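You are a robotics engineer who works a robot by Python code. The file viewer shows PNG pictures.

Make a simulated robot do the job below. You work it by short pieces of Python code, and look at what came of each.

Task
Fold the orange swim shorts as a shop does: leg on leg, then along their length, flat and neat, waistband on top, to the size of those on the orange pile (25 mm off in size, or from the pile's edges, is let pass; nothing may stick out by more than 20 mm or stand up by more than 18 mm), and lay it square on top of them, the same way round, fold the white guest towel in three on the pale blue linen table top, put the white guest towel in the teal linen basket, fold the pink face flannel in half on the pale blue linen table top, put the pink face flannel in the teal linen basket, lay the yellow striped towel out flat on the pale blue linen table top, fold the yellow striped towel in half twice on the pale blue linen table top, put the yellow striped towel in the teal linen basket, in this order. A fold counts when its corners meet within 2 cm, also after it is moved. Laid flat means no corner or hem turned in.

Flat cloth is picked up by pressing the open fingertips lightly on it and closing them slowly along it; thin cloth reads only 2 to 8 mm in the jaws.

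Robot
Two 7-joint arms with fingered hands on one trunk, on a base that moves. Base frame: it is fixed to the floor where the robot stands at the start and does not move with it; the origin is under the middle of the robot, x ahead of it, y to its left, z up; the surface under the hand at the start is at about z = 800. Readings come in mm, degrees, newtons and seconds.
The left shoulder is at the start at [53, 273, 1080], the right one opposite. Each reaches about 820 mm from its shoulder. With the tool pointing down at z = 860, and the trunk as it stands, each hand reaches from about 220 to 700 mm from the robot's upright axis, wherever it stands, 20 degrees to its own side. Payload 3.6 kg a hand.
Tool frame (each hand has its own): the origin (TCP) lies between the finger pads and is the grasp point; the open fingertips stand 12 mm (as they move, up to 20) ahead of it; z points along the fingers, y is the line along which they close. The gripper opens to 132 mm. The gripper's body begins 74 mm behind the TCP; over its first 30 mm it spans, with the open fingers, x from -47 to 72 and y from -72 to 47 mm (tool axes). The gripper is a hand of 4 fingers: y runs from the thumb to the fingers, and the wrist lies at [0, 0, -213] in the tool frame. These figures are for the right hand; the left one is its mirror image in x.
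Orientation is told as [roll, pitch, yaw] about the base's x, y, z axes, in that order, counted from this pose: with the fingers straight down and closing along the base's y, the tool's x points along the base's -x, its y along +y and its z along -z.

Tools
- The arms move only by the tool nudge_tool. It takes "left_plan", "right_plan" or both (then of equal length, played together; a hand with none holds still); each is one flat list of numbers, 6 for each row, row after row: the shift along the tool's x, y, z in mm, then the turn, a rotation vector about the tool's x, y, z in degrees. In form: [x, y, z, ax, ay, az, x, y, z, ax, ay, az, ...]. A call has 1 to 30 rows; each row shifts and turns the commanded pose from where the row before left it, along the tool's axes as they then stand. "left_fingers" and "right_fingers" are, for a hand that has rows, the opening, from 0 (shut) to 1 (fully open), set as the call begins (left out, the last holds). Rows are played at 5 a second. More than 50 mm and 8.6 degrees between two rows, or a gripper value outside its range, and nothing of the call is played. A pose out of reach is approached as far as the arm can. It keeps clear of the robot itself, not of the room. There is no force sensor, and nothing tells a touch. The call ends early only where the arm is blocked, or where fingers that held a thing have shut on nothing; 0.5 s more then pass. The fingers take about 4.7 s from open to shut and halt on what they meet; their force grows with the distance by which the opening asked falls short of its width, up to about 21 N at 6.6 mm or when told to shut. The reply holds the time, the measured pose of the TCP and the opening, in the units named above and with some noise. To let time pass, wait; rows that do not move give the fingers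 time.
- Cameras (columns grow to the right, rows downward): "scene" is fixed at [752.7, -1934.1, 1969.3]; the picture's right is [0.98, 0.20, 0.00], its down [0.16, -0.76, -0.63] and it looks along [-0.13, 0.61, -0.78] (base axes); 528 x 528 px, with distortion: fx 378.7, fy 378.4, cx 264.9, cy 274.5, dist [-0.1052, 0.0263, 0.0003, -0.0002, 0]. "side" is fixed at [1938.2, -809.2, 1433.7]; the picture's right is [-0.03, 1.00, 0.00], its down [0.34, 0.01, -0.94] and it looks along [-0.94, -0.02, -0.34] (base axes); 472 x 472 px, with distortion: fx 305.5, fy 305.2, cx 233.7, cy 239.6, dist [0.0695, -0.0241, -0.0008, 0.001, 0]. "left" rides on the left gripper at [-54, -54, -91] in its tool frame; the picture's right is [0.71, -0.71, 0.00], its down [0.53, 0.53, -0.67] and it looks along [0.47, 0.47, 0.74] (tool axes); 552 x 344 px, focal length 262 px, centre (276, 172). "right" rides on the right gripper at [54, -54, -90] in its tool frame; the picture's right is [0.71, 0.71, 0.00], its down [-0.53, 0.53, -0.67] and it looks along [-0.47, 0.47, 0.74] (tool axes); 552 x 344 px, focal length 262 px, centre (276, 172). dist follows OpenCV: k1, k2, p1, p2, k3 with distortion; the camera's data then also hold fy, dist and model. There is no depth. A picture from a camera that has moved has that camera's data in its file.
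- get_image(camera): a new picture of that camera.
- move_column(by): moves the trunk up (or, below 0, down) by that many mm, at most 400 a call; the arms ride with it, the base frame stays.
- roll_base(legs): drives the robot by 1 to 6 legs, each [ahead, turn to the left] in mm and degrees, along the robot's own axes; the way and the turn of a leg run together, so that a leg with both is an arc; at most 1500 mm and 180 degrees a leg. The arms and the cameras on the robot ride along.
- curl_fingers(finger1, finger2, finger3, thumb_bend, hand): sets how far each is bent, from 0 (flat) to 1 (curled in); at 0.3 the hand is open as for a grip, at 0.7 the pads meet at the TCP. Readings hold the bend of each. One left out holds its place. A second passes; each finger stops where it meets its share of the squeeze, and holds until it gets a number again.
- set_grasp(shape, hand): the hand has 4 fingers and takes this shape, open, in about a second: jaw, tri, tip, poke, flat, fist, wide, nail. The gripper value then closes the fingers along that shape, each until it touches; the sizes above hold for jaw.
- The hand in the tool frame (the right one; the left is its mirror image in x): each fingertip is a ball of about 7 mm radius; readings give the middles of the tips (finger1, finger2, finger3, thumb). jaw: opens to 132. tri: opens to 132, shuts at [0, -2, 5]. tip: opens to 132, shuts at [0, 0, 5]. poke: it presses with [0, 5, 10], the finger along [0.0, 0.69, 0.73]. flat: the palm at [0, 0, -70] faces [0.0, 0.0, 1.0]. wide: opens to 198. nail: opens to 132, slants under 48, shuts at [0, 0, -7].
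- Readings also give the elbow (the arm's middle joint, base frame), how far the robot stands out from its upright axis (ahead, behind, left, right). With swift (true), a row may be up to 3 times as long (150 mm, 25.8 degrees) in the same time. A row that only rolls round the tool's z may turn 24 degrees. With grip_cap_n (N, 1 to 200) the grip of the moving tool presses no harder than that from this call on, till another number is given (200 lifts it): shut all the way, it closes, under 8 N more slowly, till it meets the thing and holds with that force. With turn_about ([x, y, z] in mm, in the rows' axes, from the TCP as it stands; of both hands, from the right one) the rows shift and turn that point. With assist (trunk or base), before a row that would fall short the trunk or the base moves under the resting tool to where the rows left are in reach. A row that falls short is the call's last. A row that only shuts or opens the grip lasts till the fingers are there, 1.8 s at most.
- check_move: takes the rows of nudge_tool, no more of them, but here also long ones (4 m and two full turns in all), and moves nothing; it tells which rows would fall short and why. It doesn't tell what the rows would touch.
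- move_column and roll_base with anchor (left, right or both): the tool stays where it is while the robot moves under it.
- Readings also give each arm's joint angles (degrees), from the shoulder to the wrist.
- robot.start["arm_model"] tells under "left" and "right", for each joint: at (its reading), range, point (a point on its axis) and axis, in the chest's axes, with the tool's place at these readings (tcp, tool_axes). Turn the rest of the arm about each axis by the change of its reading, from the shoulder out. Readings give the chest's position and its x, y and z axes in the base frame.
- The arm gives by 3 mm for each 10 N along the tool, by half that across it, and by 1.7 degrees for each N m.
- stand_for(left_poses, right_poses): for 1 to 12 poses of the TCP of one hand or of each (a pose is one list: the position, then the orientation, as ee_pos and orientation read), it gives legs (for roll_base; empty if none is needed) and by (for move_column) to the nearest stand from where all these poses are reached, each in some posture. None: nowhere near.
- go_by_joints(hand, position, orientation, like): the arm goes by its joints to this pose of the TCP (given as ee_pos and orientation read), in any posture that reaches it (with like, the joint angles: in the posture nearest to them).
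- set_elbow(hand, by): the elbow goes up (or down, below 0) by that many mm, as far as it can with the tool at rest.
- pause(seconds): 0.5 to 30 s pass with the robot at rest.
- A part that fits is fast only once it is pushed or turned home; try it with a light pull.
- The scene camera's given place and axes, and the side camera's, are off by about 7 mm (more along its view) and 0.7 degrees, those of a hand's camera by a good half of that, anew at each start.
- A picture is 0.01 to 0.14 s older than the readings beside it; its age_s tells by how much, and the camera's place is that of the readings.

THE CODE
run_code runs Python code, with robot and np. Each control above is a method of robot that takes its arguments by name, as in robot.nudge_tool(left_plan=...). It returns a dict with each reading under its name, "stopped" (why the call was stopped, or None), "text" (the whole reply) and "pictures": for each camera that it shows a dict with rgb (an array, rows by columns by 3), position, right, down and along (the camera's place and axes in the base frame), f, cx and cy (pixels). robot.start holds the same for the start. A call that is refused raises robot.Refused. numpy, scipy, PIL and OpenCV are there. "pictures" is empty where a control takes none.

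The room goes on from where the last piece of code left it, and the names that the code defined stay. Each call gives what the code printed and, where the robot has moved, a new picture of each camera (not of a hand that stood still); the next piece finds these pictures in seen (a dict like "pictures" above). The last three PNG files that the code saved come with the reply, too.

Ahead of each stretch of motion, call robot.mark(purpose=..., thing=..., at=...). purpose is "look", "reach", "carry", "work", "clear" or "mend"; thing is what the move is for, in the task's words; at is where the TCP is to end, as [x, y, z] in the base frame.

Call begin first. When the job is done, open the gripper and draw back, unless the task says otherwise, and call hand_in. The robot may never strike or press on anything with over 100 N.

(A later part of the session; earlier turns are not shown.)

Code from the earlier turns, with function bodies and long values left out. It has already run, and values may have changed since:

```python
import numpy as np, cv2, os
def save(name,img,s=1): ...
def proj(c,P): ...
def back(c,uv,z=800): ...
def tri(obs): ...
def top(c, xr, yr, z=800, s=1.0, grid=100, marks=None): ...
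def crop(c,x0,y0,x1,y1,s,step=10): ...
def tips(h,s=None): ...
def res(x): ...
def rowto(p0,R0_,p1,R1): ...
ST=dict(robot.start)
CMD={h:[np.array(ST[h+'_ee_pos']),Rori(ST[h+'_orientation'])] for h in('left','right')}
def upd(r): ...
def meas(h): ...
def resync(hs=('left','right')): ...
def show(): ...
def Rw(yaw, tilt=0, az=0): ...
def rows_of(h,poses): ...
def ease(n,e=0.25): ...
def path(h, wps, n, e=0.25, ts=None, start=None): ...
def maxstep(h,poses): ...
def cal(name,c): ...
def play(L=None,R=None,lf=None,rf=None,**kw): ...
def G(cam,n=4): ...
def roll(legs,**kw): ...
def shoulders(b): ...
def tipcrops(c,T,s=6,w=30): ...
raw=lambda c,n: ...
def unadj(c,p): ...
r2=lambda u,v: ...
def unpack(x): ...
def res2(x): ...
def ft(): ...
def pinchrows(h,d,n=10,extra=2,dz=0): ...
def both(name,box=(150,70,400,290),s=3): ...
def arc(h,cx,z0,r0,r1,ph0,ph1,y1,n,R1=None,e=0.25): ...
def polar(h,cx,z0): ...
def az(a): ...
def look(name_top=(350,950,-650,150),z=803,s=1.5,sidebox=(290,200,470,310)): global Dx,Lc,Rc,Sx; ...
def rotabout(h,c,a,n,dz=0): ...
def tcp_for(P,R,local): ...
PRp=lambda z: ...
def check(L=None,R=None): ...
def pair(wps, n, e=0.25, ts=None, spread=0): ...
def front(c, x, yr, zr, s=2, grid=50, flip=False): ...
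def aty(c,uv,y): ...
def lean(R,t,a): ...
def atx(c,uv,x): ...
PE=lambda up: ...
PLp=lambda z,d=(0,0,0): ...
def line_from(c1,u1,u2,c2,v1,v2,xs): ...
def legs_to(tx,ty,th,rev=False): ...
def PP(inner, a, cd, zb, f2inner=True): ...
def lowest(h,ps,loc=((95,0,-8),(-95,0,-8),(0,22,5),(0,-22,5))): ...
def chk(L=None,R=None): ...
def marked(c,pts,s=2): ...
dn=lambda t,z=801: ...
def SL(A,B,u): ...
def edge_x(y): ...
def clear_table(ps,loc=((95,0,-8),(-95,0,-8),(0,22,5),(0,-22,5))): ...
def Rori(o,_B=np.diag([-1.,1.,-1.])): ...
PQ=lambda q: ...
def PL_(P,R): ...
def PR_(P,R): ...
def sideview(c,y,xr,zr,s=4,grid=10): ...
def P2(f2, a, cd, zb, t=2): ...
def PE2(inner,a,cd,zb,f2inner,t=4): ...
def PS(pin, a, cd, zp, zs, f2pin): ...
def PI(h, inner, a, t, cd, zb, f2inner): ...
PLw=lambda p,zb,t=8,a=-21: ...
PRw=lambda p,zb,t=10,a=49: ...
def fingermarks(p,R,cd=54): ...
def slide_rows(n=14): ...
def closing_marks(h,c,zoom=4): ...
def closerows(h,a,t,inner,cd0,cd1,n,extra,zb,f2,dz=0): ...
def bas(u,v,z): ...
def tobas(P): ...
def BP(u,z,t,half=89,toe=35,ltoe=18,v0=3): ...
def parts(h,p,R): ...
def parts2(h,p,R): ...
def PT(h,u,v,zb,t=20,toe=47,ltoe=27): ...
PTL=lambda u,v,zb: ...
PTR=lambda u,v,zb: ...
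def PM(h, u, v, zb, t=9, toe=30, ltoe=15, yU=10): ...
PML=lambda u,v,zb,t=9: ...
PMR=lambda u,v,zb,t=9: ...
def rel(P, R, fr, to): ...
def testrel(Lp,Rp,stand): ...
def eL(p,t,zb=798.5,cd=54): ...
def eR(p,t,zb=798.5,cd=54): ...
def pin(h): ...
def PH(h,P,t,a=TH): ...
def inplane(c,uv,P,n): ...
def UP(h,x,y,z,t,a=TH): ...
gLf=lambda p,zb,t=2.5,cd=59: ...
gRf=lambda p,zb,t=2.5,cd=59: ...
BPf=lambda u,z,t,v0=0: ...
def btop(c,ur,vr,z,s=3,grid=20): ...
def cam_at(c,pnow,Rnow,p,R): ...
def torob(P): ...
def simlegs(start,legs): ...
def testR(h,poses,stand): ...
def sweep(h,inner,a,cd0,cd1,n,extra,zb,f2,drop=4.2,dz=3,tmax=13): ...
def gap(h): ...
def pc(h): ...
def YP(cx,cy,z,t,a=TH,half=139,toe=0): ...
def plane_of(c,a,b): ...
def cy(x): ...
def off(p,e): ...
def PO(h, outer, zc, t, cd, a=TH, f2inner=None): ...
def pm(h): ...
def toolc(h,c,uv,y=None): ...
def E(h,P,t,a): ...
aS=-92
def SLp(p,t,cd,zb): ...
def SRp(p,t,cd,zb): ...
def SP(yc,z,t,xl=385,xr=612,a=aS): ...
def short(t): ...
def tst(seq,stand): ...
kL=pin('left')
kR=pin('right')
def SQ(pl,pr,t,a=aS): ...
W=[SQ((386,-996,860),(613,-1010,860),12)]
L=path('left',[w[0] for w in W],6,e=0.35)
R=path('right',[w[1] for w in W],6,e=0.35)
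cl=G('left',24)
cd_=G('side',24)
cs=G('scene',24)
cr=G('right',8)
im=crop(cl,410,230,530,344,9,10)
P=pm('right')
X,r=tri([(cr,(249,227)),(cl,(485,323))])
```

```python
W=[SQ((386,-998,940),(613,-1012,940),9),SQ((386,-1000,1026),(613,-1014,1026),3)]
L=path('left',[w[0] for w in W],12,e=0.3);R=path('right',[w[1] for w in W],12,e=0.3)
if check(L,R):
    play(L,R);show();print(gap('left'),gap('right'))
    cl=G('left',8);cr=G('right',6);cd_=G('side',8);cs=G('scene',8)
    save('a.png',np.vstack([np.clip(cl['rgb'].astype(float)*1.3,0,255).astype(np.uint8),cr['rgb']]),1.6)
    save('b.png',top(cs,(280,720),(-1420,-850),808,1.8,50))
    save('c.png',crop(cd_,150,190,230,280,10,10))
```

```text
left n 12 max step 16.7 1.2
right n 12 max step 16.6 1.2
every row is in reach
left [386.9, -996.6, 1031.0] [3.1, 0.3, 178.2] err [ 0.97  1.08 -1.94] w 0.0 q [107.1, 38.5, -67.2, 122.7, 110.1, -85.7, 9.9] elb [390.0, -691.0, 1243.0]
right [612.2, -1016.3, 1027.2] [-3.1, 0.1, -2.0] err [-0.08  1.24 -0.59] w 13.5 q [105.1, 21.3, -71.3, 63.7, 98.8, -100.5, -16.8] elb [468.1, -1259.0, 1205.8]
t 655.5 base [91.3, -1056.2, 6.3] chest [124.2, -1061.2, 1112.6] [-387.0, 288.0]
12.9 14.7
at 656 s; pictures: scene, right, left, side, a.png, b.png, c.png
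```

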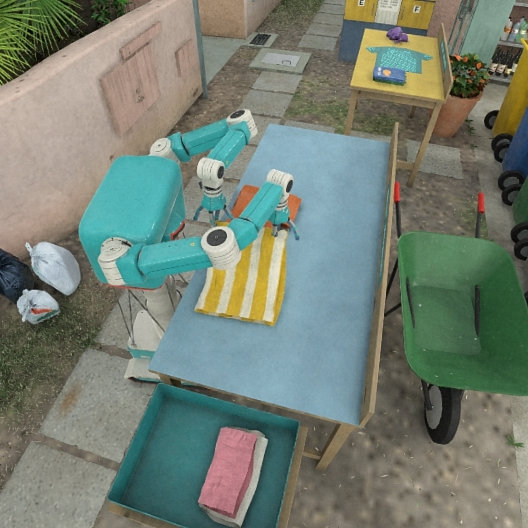

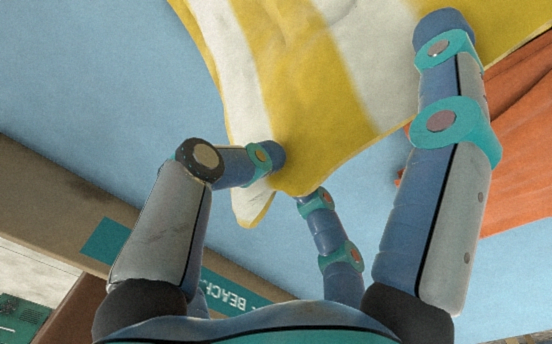

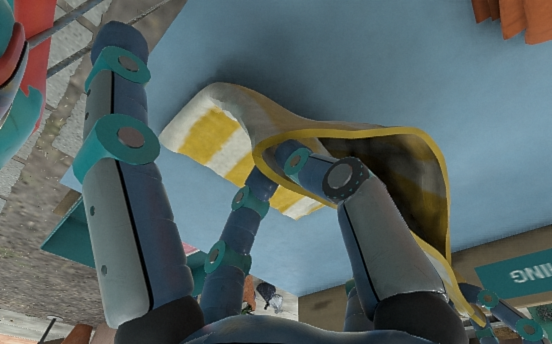

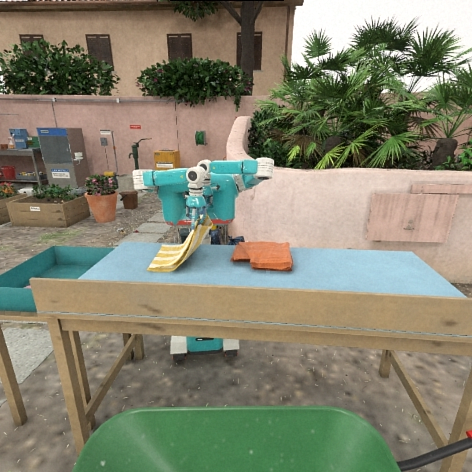

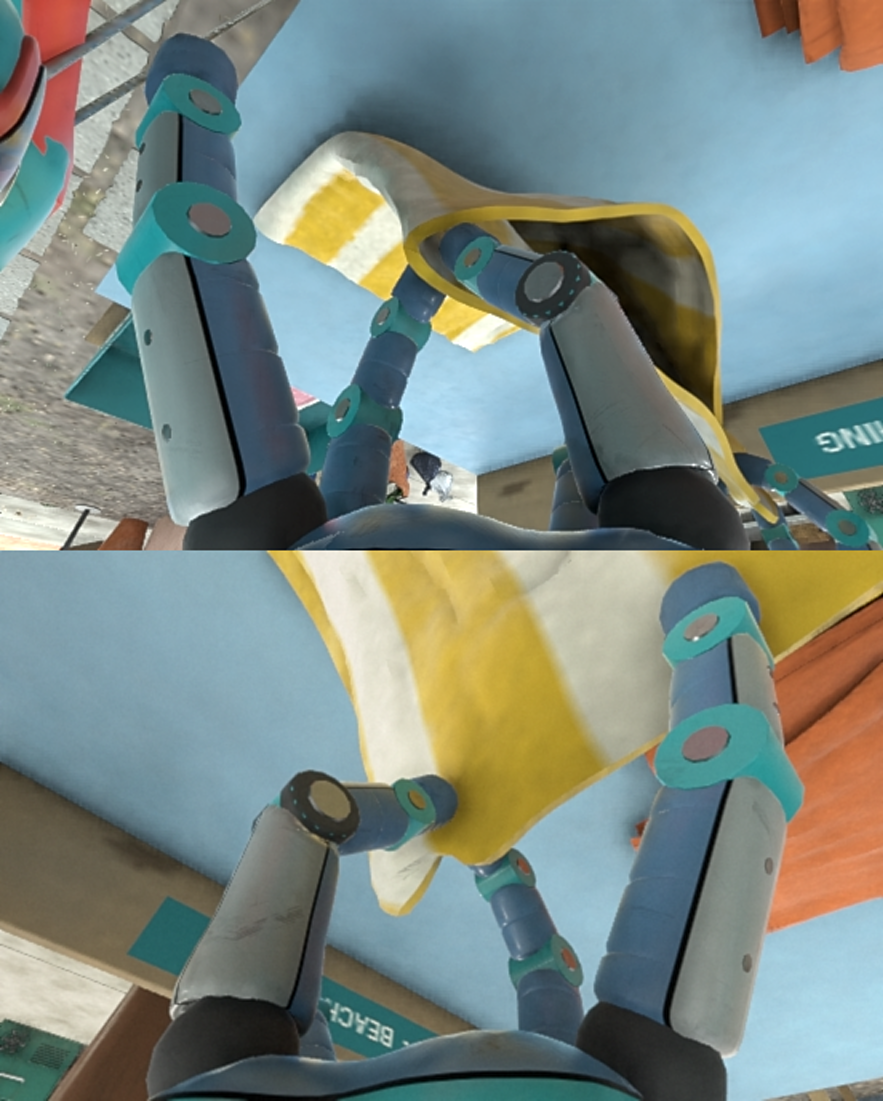

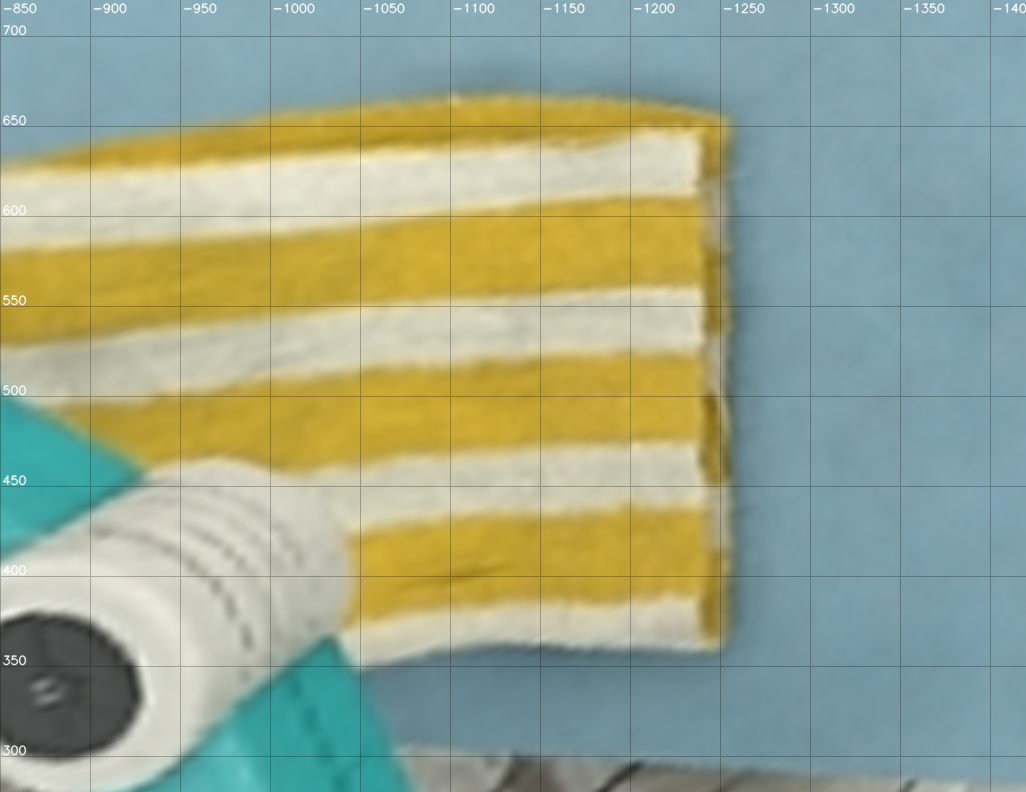

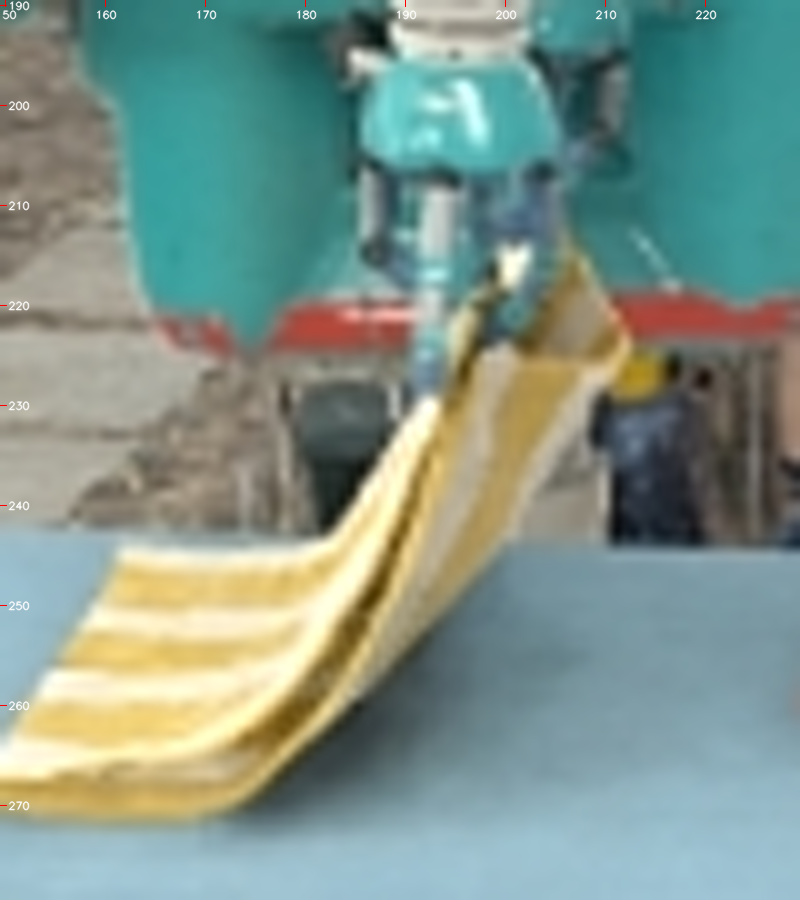

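```python
import inspect
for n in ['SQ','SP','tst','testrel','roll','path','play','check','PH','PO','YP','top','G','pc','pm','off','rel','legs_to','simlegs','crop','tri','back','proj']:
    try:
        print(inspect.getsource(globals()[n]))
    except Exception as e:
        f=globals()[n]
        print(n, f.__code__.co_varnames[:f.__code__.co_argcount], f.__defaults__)
print(kL,kR,aS)
```

```text
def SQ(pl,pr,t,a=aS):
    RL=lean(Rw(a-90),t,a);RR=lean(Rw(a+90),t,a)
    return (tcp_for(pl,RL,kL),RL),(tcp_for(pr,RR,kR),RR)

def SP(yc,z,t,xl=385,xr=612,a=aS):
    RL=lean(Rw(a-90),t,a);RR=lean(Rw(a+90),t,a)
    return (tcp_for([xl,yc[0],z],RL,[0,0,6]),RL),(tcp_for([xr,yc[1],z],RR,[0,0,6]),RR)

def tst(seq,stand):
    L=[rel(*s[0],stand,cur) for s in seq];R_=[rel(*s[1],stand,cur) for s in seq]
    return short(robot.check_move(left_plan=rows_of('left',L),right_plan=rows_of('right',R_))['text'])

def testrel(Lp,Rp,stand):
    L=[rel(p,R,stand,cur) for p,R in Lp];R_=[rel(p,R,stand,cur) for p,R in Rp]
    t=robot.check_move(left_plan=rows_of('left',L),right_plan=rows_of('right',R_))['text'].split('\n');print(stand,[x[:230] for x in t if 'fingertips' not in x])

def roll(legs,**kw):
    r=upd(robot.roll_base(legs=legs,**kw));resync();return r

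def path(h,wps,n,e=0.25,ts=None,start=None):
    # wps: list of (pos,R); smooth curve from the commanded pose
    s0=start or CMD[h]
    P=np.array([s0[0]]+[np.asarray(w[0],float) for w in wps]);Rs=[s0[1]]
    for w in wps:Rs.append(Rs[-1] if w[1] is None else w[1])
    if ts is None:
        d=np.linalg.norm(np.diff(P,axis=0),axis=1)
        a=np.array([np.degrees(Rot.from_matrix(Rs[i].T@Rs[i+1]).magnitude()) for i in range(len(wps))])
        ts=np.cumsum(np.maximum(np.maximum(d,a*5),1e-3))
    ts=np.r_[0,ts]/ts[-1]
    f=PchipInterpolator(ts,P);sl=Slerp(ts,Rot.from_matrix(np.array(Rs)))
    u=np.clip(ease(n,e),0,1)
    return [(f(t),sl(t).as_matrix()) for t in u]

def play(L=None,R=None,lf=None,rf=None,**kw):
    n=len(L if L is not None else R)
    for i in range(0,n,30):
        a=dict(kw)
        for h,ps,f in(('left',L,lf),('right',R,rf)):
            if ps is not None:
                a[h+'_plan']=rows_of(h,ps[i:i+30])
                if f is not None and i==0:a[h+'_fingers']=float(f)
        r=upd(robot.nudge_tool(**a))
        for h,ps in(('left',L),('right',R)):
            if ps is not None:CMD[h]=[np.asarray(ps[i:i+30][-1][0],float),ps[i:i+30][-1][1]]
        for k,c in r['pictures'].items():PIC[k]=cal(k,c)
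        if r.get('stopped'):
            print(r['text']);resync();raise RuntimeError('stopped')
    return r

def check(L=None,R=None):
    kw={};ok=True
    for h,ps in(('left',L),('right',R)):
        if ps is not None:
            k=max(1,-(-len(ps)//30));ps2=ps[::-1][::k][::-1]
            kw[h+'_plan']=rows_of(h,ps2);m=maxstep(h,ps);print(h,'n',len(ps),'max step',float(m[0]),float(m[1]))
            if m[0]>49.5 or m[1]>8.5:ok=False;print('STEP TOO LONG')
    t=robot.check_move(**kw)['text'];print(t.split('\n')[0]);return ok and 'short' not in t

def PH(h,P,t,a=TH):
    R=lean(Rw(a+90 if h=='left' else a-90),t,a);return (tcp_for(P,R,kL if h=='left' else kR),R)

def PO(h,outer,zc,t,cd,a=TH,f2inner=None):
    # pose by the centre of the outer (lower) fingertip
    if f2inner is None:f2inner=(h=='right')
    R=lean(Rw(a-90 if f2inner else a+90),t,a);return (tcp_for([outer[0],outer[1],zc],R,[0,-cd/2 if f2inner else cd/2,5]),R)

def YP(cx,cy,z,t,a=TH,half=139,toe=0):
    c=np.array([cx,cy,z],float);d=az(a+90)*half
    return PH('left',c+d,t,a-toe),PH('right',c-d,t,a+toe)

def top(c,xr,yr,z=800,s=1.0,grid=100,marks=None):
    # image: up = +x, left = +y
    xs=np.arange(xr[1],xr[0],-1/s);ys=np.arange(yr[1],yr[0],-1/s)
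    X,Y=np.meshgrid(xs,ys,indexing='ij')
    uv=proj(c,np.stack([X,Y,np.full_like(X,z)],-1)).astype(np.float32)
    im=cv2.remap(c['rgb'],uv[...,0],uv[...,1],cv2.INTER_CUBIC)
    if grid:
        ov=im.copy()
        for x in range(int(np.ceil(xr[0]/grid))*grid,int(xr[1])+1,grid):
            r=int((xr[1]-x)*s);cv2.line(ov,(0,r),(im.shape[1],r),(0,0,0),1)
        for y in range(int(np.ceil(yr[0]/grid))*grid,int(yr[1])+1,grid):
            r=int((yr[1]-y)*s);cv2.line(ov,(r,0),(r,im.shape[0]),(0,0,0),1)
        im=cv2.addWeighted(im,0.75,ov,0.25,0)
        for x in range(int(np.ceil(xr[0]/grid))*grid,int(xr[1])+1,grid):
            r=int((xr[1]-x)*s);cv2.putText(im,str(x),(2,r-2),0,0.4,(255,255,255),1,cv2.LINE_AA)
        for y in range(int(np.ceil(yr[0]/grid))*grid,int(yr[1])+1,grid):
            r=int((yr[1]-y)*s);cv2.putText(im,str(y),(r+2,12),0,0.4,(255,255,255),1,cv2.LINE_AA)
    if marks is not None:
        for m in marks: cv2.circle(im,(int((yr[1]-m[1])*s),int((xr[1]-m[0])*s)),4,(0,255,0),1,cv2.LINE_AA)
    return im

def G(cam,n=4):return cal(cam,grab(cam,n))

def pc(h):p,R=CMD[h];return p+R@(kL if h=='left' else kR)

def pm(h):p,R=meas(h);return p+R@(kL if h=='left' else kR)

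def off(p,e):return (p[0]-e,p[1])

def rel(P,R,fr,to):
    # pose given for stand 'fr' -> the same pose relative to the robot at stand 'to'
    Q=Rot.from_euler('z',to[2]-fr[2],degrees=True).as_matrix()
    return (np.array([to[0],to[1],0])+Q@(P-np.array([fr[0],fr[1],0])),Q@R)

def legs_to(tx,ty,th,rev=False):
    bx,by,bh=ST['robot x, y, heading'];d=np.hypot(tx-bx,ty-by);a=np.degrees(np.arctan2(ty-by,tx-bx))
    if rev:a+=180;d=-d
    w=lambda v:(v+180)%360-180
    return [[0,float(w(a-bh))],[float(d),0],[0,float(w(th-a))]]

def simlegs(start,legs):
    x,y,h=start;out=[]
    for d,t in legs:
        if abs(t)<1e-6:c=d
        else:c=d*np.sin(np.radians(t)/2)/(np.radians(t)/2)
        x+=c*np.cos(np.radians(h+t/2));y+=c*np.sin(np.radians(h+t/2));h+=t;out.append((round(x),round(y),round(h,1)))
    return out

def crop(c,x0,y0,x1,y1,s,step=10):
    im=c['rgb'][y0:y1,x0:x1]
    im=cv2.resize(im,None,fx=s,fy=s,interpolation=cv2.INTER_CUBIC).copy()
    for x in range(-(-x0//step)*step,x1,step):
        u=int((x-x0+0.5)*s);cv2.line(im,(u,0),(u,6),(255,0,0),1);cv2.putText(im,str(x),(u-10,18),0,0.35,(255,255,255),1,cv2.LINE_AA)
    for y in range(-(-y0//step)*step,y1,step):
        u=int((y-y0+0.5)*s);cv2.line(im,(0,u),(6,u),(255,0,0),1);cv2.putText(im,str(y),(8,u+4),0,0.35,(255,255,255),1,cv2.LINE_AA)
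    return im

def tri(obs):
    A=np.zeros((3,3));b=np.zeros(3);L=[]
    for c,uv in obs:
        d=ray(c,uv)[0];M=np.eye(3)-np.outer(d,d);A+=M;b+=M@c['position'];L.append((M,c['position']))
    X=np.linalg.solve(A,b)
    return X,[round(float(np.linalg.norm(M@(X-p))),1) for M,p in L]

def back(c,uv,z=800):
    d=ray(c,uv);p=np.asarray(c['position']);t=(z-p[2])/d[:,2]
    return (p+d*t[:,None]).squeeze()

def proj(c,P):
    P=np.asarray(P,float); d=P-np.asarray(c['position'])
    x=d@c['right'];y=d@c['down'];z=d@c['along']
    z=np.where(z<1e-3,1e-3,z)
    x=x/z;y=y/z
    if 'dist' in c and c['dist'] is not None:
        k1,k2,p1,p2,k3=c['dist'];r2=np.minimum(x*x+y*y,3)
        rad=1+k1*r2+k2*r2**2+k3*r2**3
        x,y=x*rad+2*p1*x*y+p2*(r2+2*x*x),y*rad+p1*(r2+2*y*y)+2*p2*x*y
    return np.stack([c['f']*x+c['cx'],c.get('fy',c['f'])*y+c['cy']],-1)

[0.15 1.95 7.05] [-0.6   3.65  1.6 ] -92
at 656 s; pictures: none, as the robot has not moved
```

```python
cs=G('scene',6);cd_=G('side',6);cl=G('left');cr=G('right')
print(pm('left'),pm('right'),gap('left'),gap('right'),ST['robot x, y, heading'])
u=proj(cs,[500,-1150,850]);print(u);u2=proj(cd_,[500,-1150,850]);print(u2)
a=crop(cs,int(u[0])-80,int(u[1])-90,int(u[0])+80,int(u[1])+90,5)
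b=crop(cd_,int(u2[0])-80,int(u2[1])-90,int(u2[0])+80,int(u2[1])+90,5)
save(np.hstack([a,b]),'a.png')
save(top(cs,(250,750),(-1500,-850),800,1.6,50),'b.png')
save(np.vstack([cv2.resize(cl['rgb'],None,fx=1.6,fy=1.6),cv2.resize(cr['rgb'],None,fx=1.6,fy=1.6)]),'c.png')
```

```text
[ 387.01 -998.93 1024.07] [  612.92 -1012.76  1025.4 ] 12.9 14.7 [91.3, -1056.2, 6.3]
[237.14 288.15]
[173.3  247.49]
Traceback (most recent call last):
  File "code279", line 6, in <module>
    save(np.hstack([a,b]),'a.png')
    ~~~~^^^^^^^^^^^^^^^^^^^^^^^^^^
  File "code1", line 12, in save
    Image.fromarray(img).save(name)
    ~~~~~~~~~~~~~~~^^^^^
AttributeError: 'str' object has no attribute '__array_interface__'
at 656 s; pictures: none, as the robot has not moved
```

```python
save('a.png',np.hstack([a,b]))
save('b.png',top(cs,(250,750),(-1500,-850),800,1.6,50))
save('c.png',np.vstack([cv2.resize(cl['rgb'],None,fx=1.6,fy=1.6),cv2.resize(cr['rgb'],None,fx=1.6,fy=1.6)]))
```

```text
at 656 s; pictures: a.png, b.png, c.png
```

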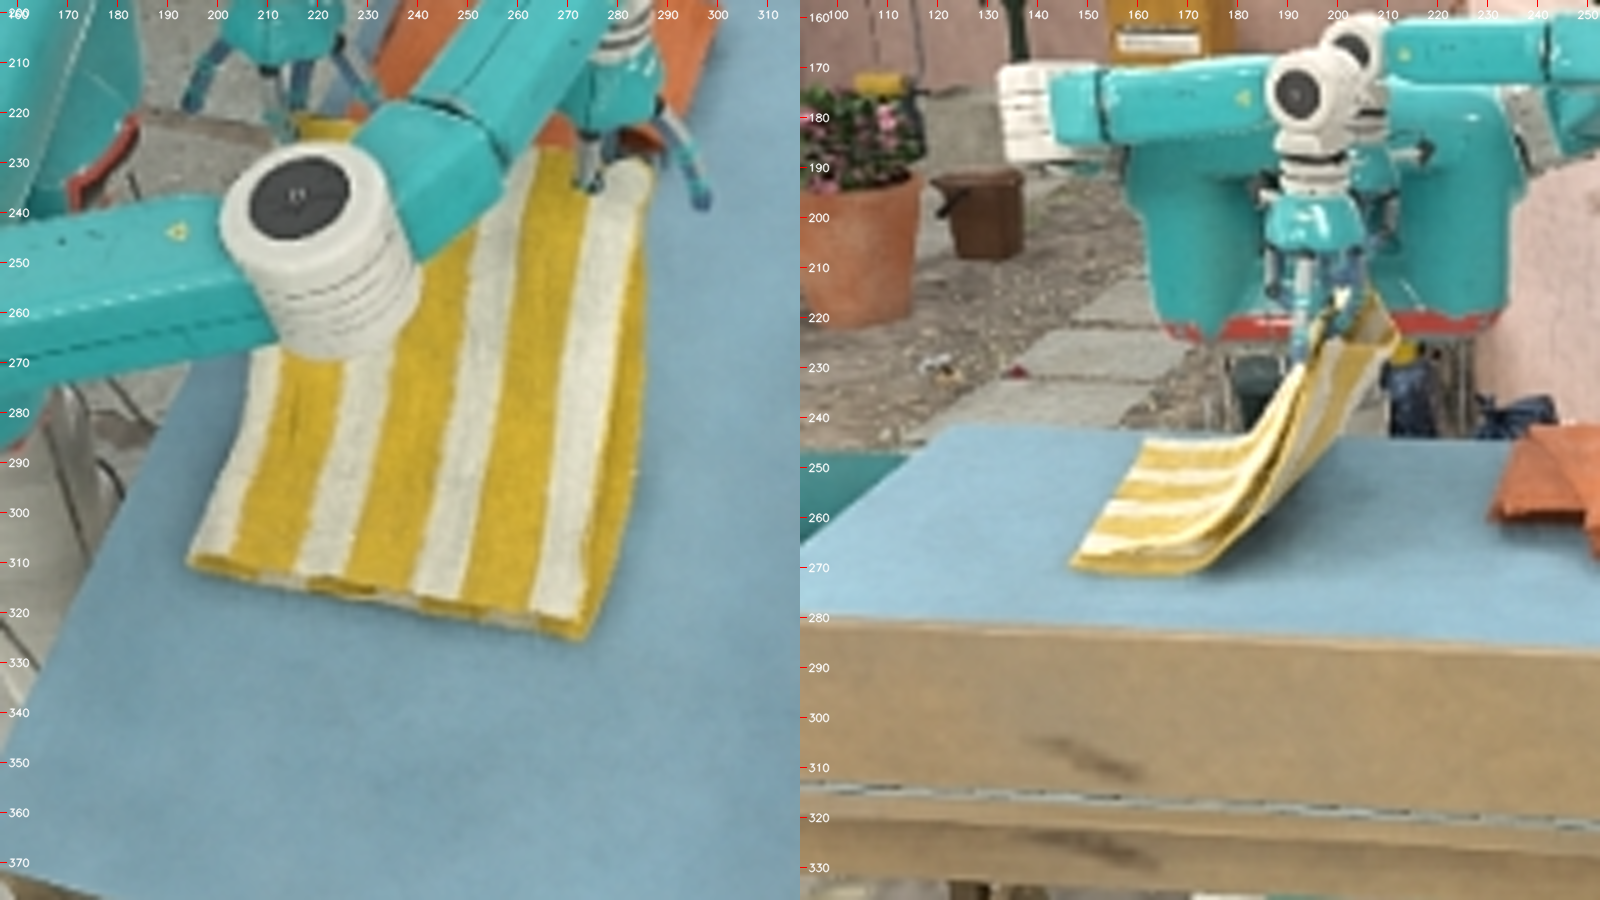

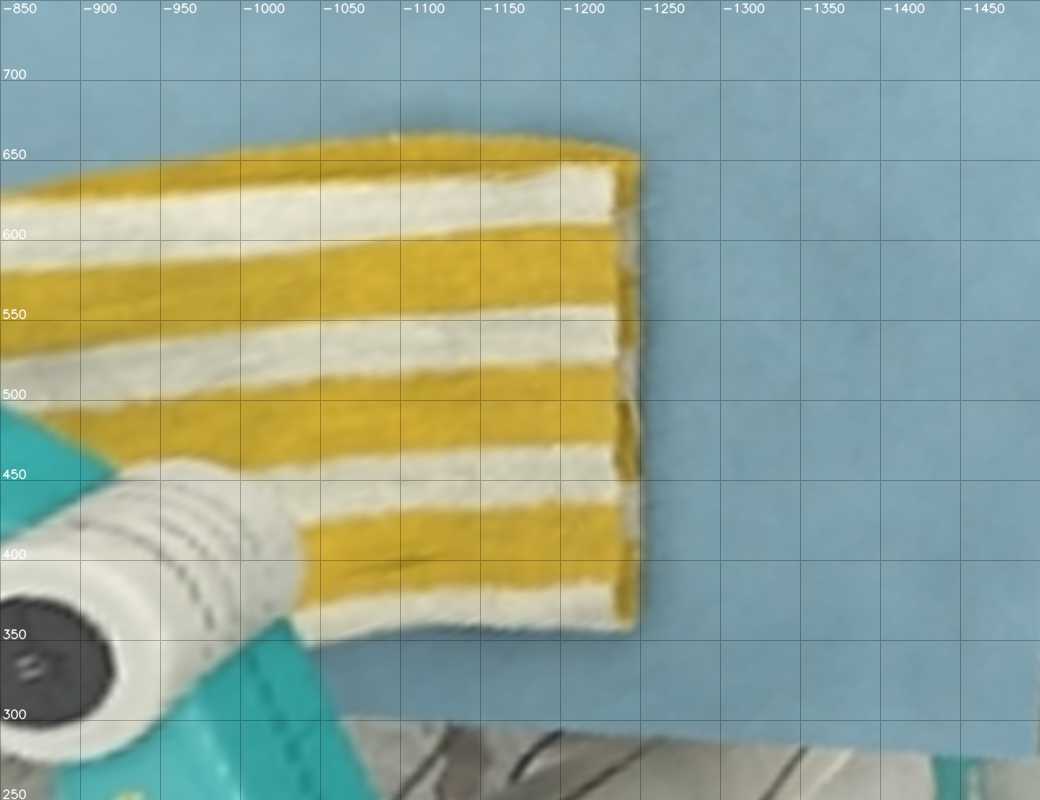

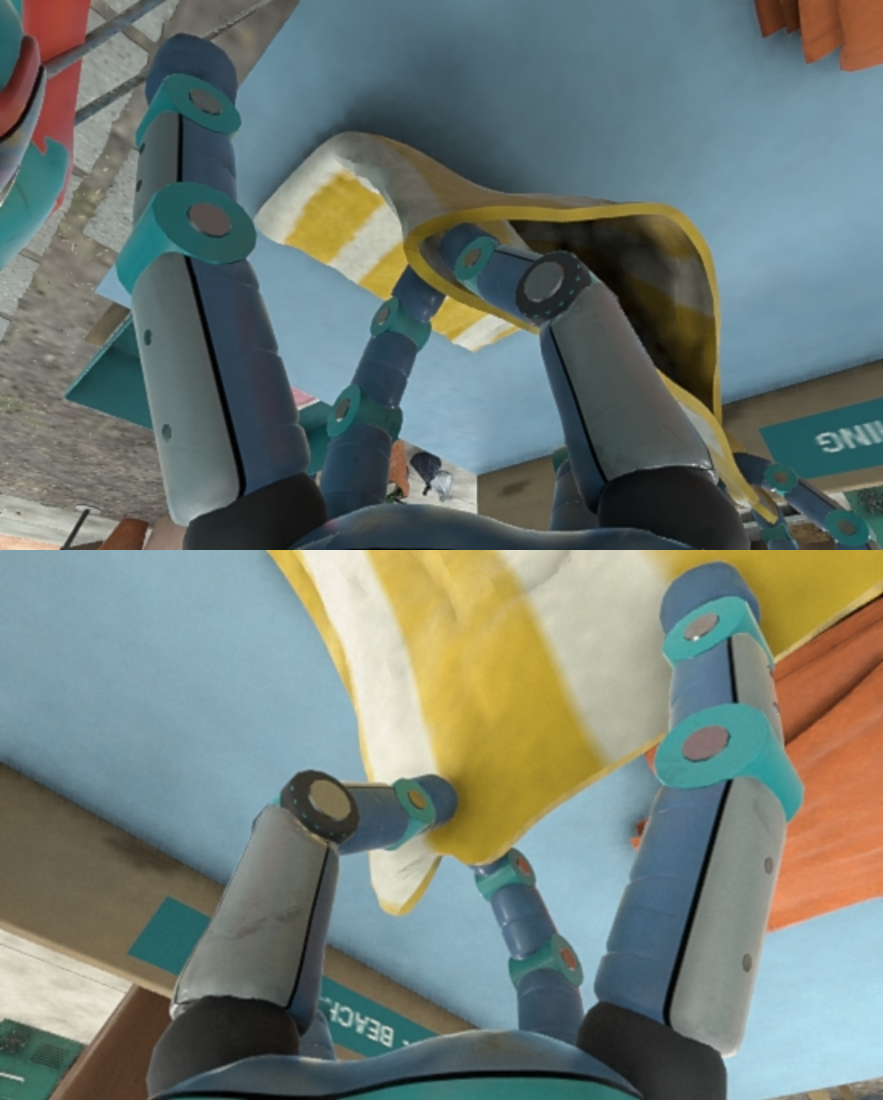

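```python
cur=tuple(ST['robot x, y, heading']);print(cur, ST.keys())
for h in('left','right'):
    print(h,CMD[h][0].round(1),CMD[h][1][:,2].round(3),pc(h).round(1))
im=crop(cl,400,260,530,344,8);save('a.png',im)
im=crop(cr,200,100,380,260,6);save('b.png',im)
```

```text
(91.3, -1056.2, 6.3) dict_keys(['stopped', 'text', 't', 'left_ee_pos', 'left_orientation', 'left_gripper_width', 'left_shape', 'left_bend', 'left_fingertips', 'left_joint angles', 'left_elbow', 'right_ee_pos', 'right_orientation', 'right_gripper_width', 'right_shape', 'right_bend', 'right_fingertips', 'right_joint angles', 'right_elbow', 'trunk travel left (down, up)', 'robot x, y, heading', 'stands out', 'chest position', 'chest axes', 'pictures', 'arm_model', "left joints allow a turn about the tool's z of", "right joints allow a turn about the tool's z of", 'stopped in row 14 (left hand)', 'stopped in leg 1', 'left hand out of reach, approached as far as the arm can', 'stopped in row 6 (right hand)', 'taken'])
left [ 385.9 -997.7 1032.9] [-0.   -0.05 -1.  ] [  386. -1000.  1026.]
right [  612.3 -1017.5  1027.8] [-0.   -0.05 -1.  ] [  613. -1014.  1026.]
at 656 s; pictures: a.png, b.png
```

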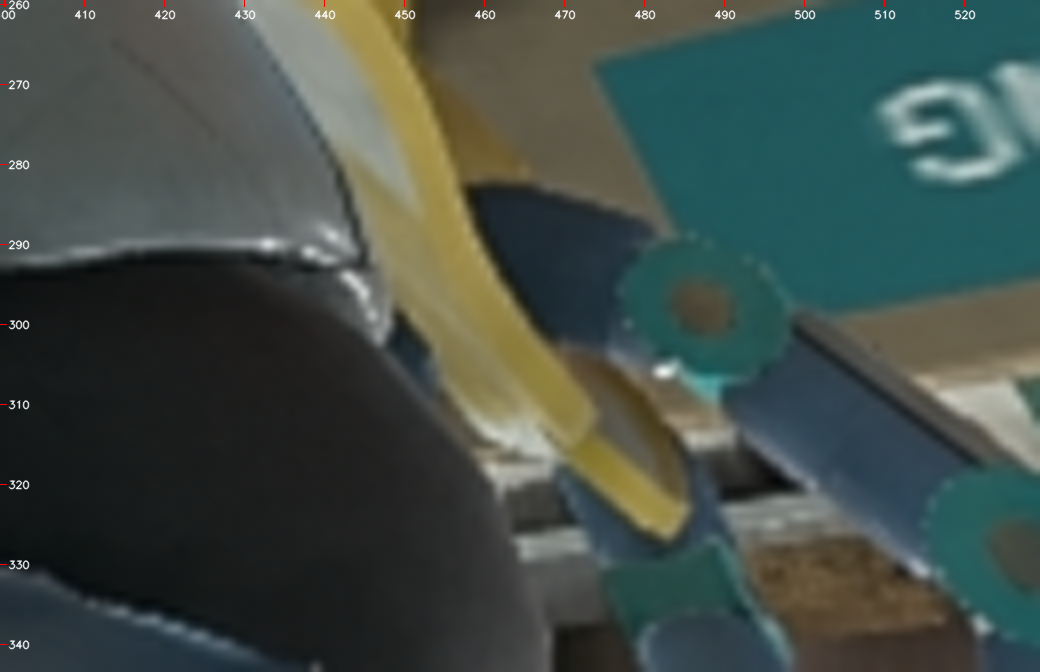

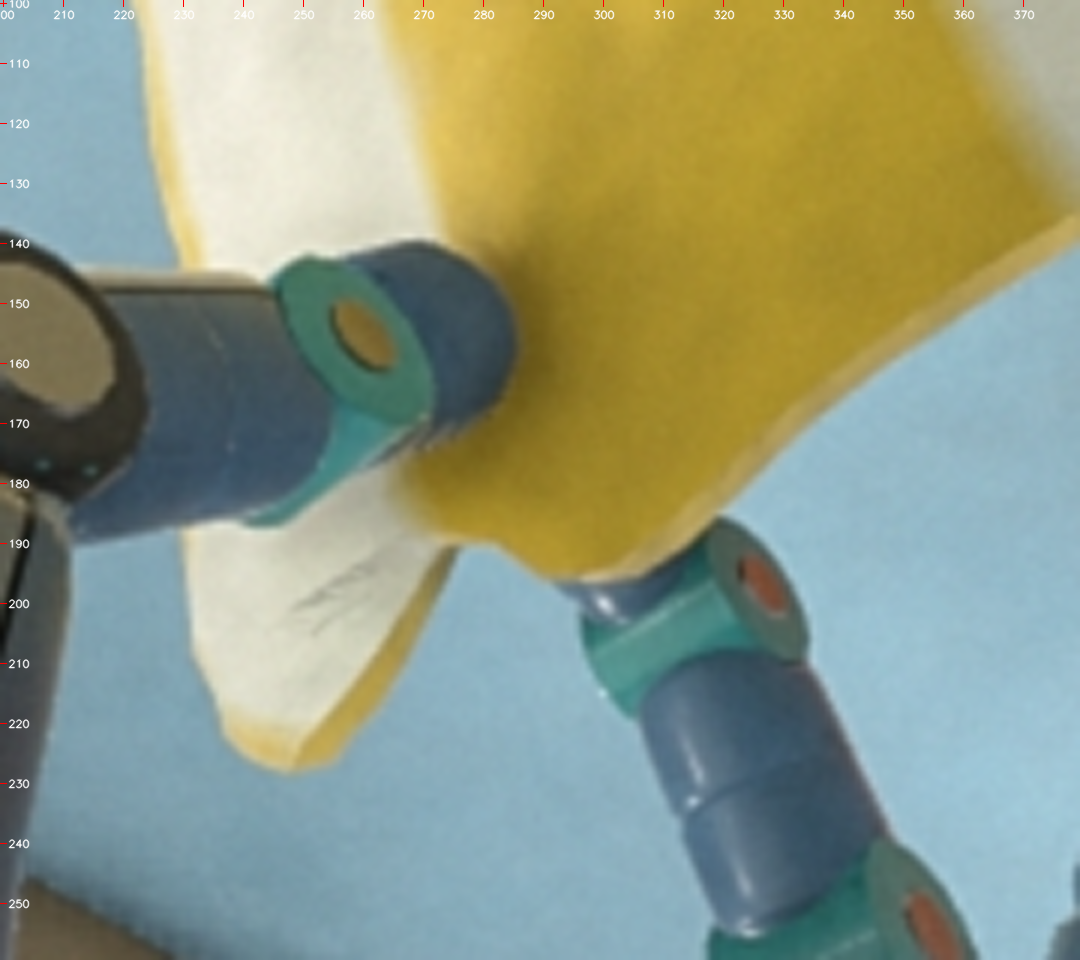

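```python
def seqfor(yl,tl=-18):
    return [SQ([386,yl+130,930],[613,yl+126,930],0),SQ([386,yl+60,875],[613,yl+56,875],-10),SQ([386,yl,830],[613,yl-4,830],tl),SQ([386,yl-40,840],[613,yl-44,840],tl+12)]
for yl in(-1228,-1195):
  for hd in(-13,-18,-22,-26):
    print(yl,hd,tst(seqfor(yl),(91.3,-1056.2,hd)))
```

```text
-1228 -13 ["left hand would fall short: row 3, 4 (row 3: the arm would meet the robot's body; short by 26.0 mm and 3.0 degrees; the "]
-1228 -18 ["right hand would fall short: row 1 (row 1: the arm would meet the robot's body; short by 37.0 mm and 6.0 degrees; anothe"]
-1228 -22 ["right hand would fall short: row 1, 2 (row 1: the arm would meet the robot's body; short by 78.0 mm and 11.0 degrees; an"]
-1228 -26 ["right hand would fall short: row 1, 2 (row 1: the arm would meet the robot's body; short by 113.0 mm and 16.0 degrees; a"]
-1195 -13 ["right hand would fall short: row 1 (row 1: the arm would meet the robot's body; short by 19.0 mm and 2.0 degrees; anothe"]
-1195 -18 ["right hand would fall short: row 1, 2 (row 1: the arm would meet the robot's body; short by 72.0 mm and 9.0 degrees; ano"]
-1195 -22 ["right hand would fall short: row 1, 2 (row 1: the arm would meet the robot's body; short by 109.0 mm and 13.0 degrees; a"]
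-1195 -26 ["right hand would fall short: row 1, 2, 3 (row 1: the arm would meet the robot's body; short by 144.0 mm and 18.0 degrees"]
at 656 s; pictures: scene, side
```

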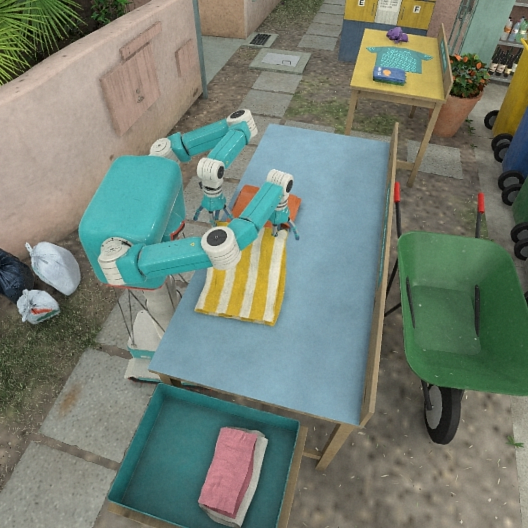

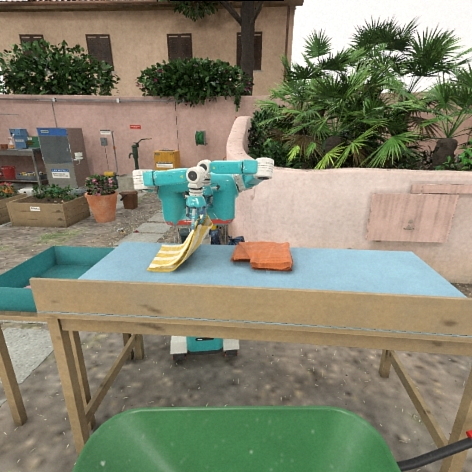

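```python
def okat(p,stand):
    t=' '.join(tst([p],stand))
    return ('L' if 'left hand would fall' in t else '')+('R' if 'right hand would fall' in t else '') or '.'
for (y,z,t) in[(-1014,1026,0),(-1060,985,0),(-1100,940,0),(-1140,905,-5),(-1170,875,-10),(-1200,850,-15),(-1228,830,-18),(-1228,830,-10),(-1268,840,-6),(-1268,840,0)]:
    p=SQ([386,y,z],[613,y-4,z],t)
    print((y,z,t),[(hd,okat(p,(91.3,-1056.2,hd))) for hd in(6.3,0,-4,-8,-12,-15,-18,-21,-24)])
```

```text
(-1014, 1026, 0) [(6.3, '.'), (0, '.'), (-4, '.'), (-8, 'R'), (-12, 'R'), (-15, 'R'), (-18, 'R'), (-21, 'R'), (-24, 'R')]
(-1060, 985, 0) [(6.3, '.'), (0, '.'), (-4, '.'), (-8, '.'), (-12, 'R'), (-15, 'R'), (-18, 'R'), (-21, 'R'), (-24, 'R')]
(-1100, 940, 0) [(6.3, '.'), (0, '.'), (-4, '.'), (-8, '.'), (-12, '.'), (-15, '.'), (-18, 'R'), (-21, 'R'), (-24, 'R')]
(-1140, 905, -5) [(6.3, '.'), (0, '.'), (-4, '.'), (-8, '.'), (-12, '.'), (-15, '.'), (-18, '.'), (-21, 'R'), (-24, 'R')]
(-1170, 875, -10) [(6.3, 'L'), (0, 'L'), (-4, '.'), (-8, '.'), (-12, '.'), (-15, '.'), (-18, '.'), (-21, '.'), (-24, '.')]
(-1200, 850, -15) [(6.3, 'L'), (0, 'L'), (-4, 'L'), (-8, 'L'), (-12, '.'), (-15, '.'), (-18, '.'), (-21, '.'), (-24, '.')]
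(-1228, 830, -18) [(6.3, 'L'), (0, 'L'), (-4, 'L'), (-8, 'L'), (-12, 'L'), (-15, 'L'), (-18, '.'), (-21, '.'), (-24, '.')]
(-1228, 830, -10) [(6.3, 'L'), (0, 'L'), (-4, 'L'), (-8, 'L'), (-12, '.'), (-15, '.'), (-18, '.'), (-21, '.'), (-24, '.')]
(-1268, 840, -6) [(6.3, 'L'), (0, 'L'), (-4, 'L'), (-8, 'L'), (-12, 'L'), (-15, '.'), (-18, '.'), (-21, '.'), (-24, '.')]
(-1268, 840, 0) [(6.3, 'L'), (0, 'L'), (-4, 'L'), (-8, 'L'), (-12, '.'), (-15, '.'), (-18, '.'), (-21, '.'), (-24, '.')]
at 656 s; pictures: scene, side
```

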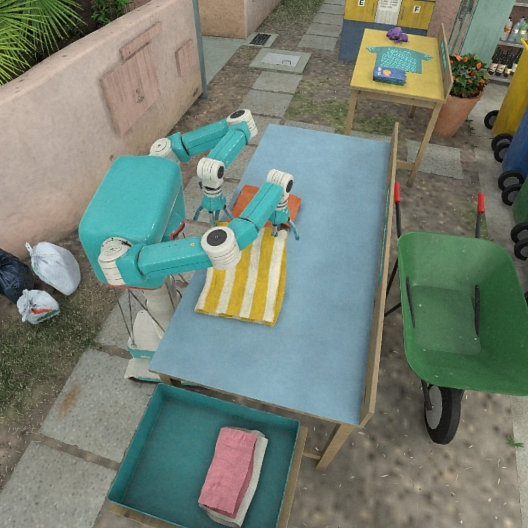

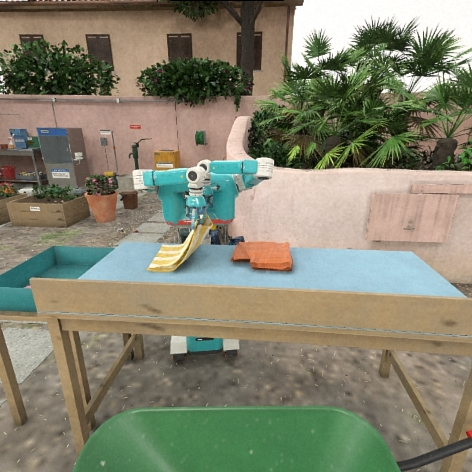

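```python
robot.mark(purpose='work',thing='yellow striped towel',at=[500,-1232,830])
W=[SQ([386,-1030,1000],[613,-1040,1000],3),SQ([386,-1066,972],[613,-1074,972],1),SQ([386,-1142,905],[613,-1149,905],-3)]
Lp=path('left',[w[0] for w in W],13);Rp=path('right',[w[1] for w in W],13)
if check(Lp,Rp):
    play(Lp,Rp)
    print(pm('left'),pm('right'),gap('left'),gap('right'),ST['chest position'])
    cs=G('scene',6);cd_=G('side',6);cl=G('left');cr=G('right')
    u=proj(cs,[500,-1150,850]);u2=proj(cd_,[500,-1150,850])
    a=crop(cs,int(u[0])-80,int(u[1])-90,int(u[0])+80,int(u[1])+60,5)
    b=crop(cd_,int(u2[0])-50,int(u2[1])-55,int(u2[0])+50,int(u2[1])+39,8)[:750]
    save('a.png',np.hstack([a,b]))
    save('c.png',np.vstack([cv2.resize(cl['rgb'],None,fx=1.6,fy=1.6),cv2.resize(cr['rgb'],None,fx=1.6,fy=1.6)]))
```

```text
left n 13 max step 16.7 0.7
right n 13 max step 16.2 0.7
every row is in reach
[  386.94 -1141.72   903.07] [  612.53 -1148.5    904.57] 13.7 14.7 [123.6, -1061.7, 1111.4]
at 660 s; pictures: scene, right, left, side, a.png, c.png
```

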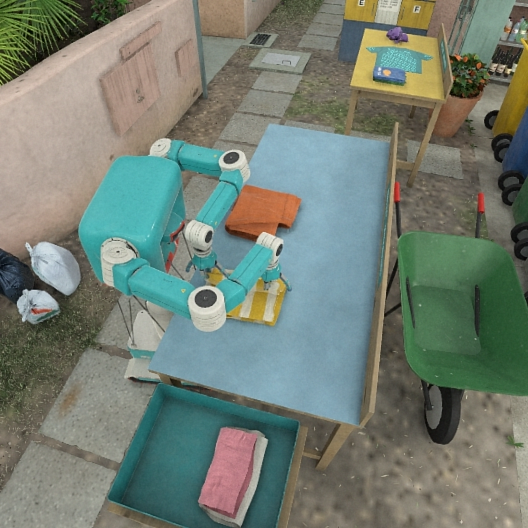

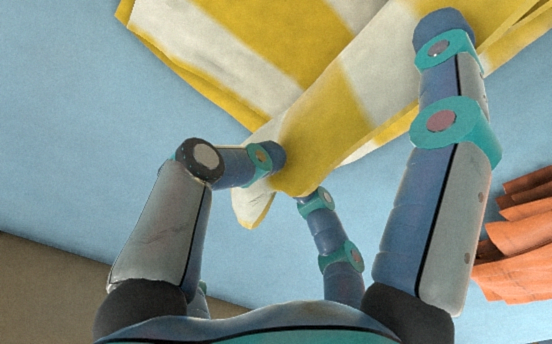

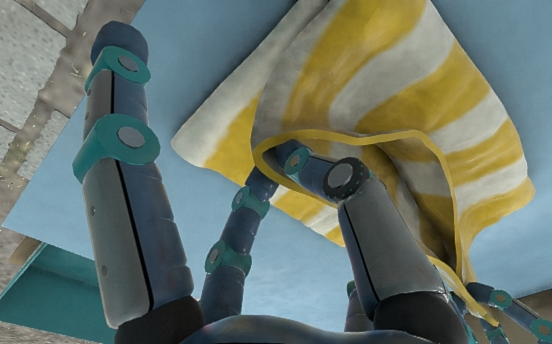

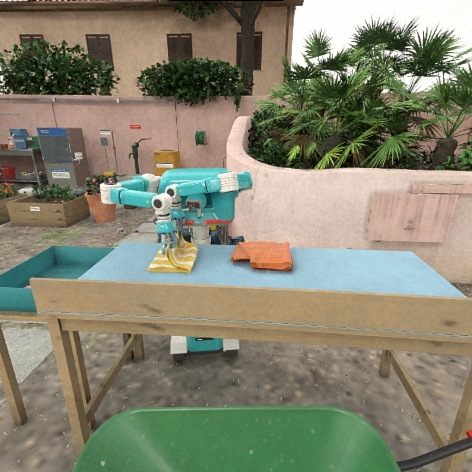

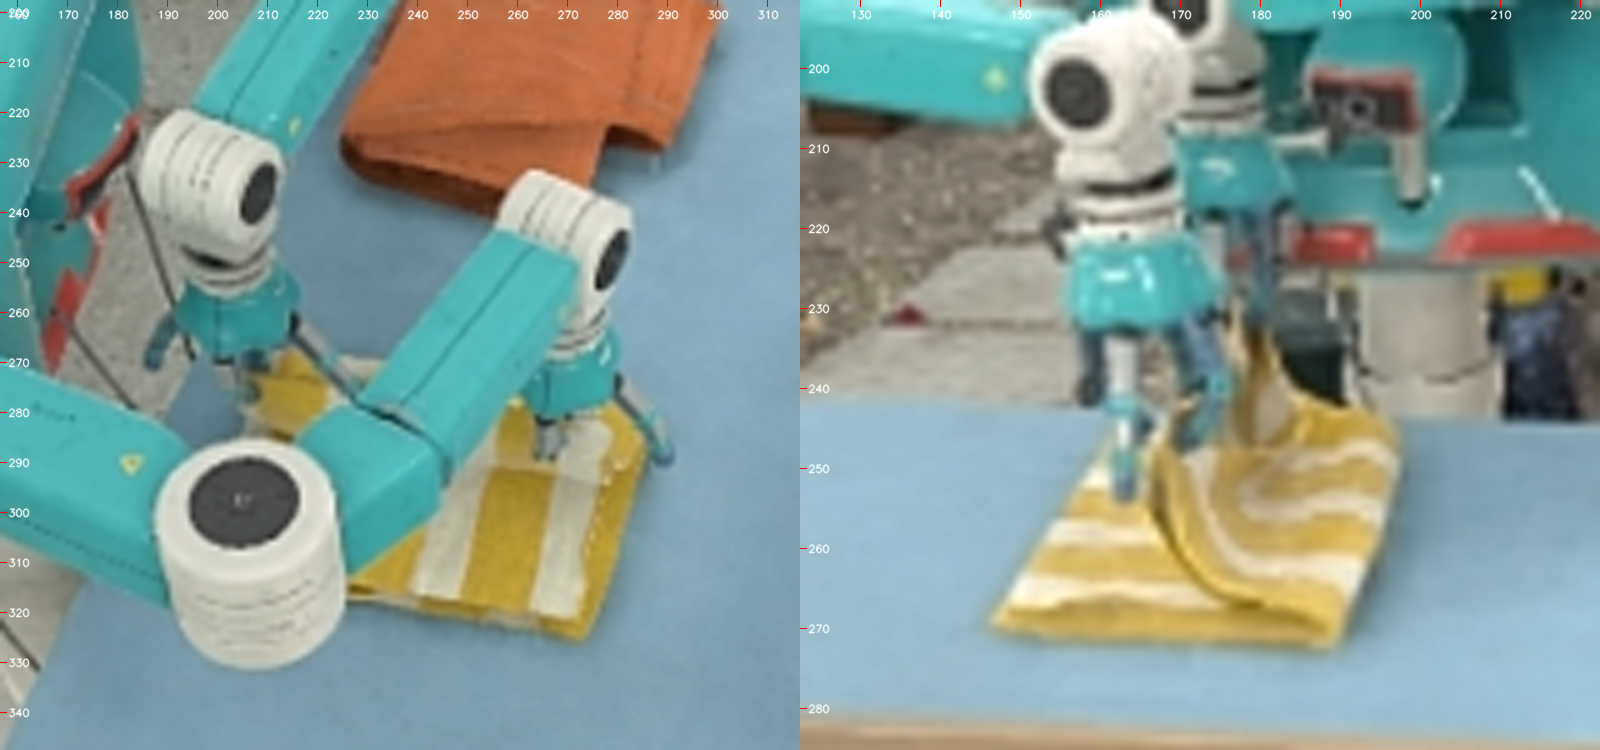

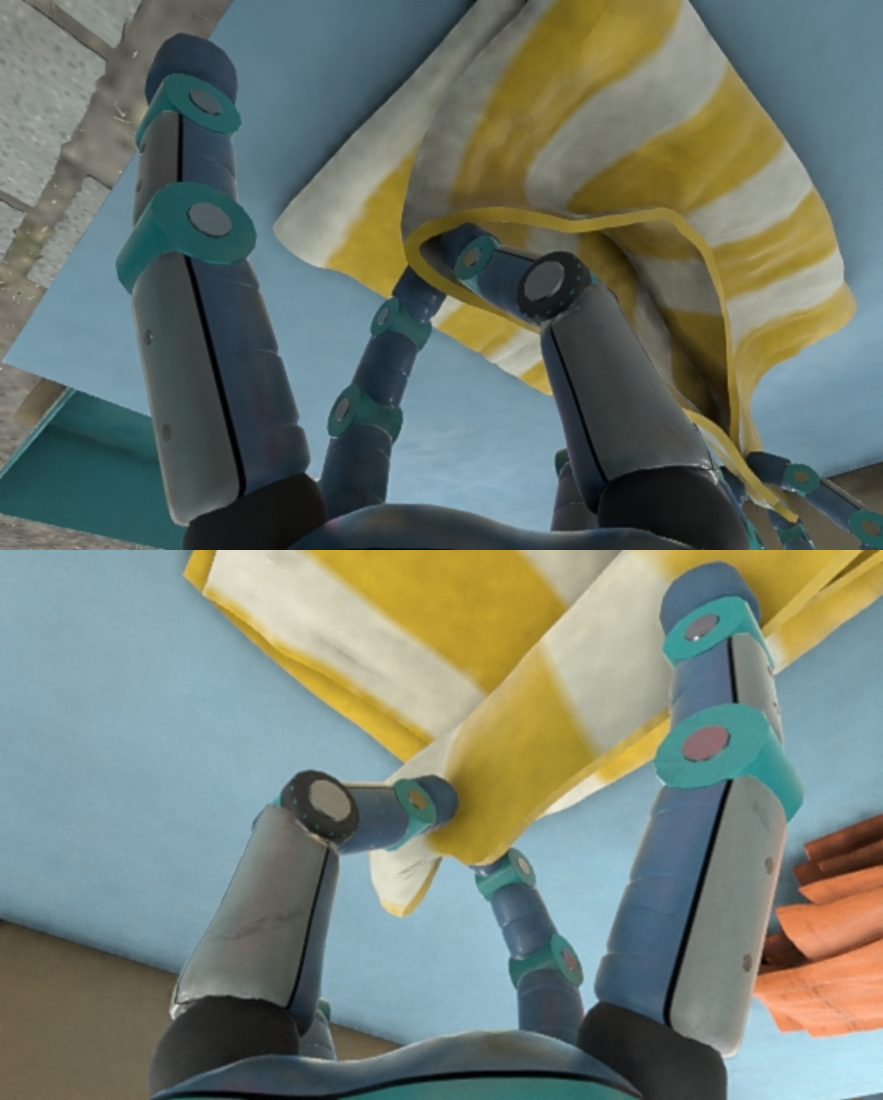

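```python
print('side fold far',inplane(cd_,[190.5,268],0,650) if False else back(cd_,[190.5,270],806), 'side free far',back(cd_,[146,270],803))
save('a.png',np.vstack([top(cl,(300,700),(-1300,-1000),815,2,25),top(cr,(500,700),(-1300,-1000),806,2,25)]))
save('b.png',top(cs,(300,700),(-1300,-1000),806,2.4,25))
```

```text
side fold far [  666.6  -1038.17   806.  ] side free far [  665.49 -1244.47   803.  ]
at 660 s; pictures: a.png, b.png
```

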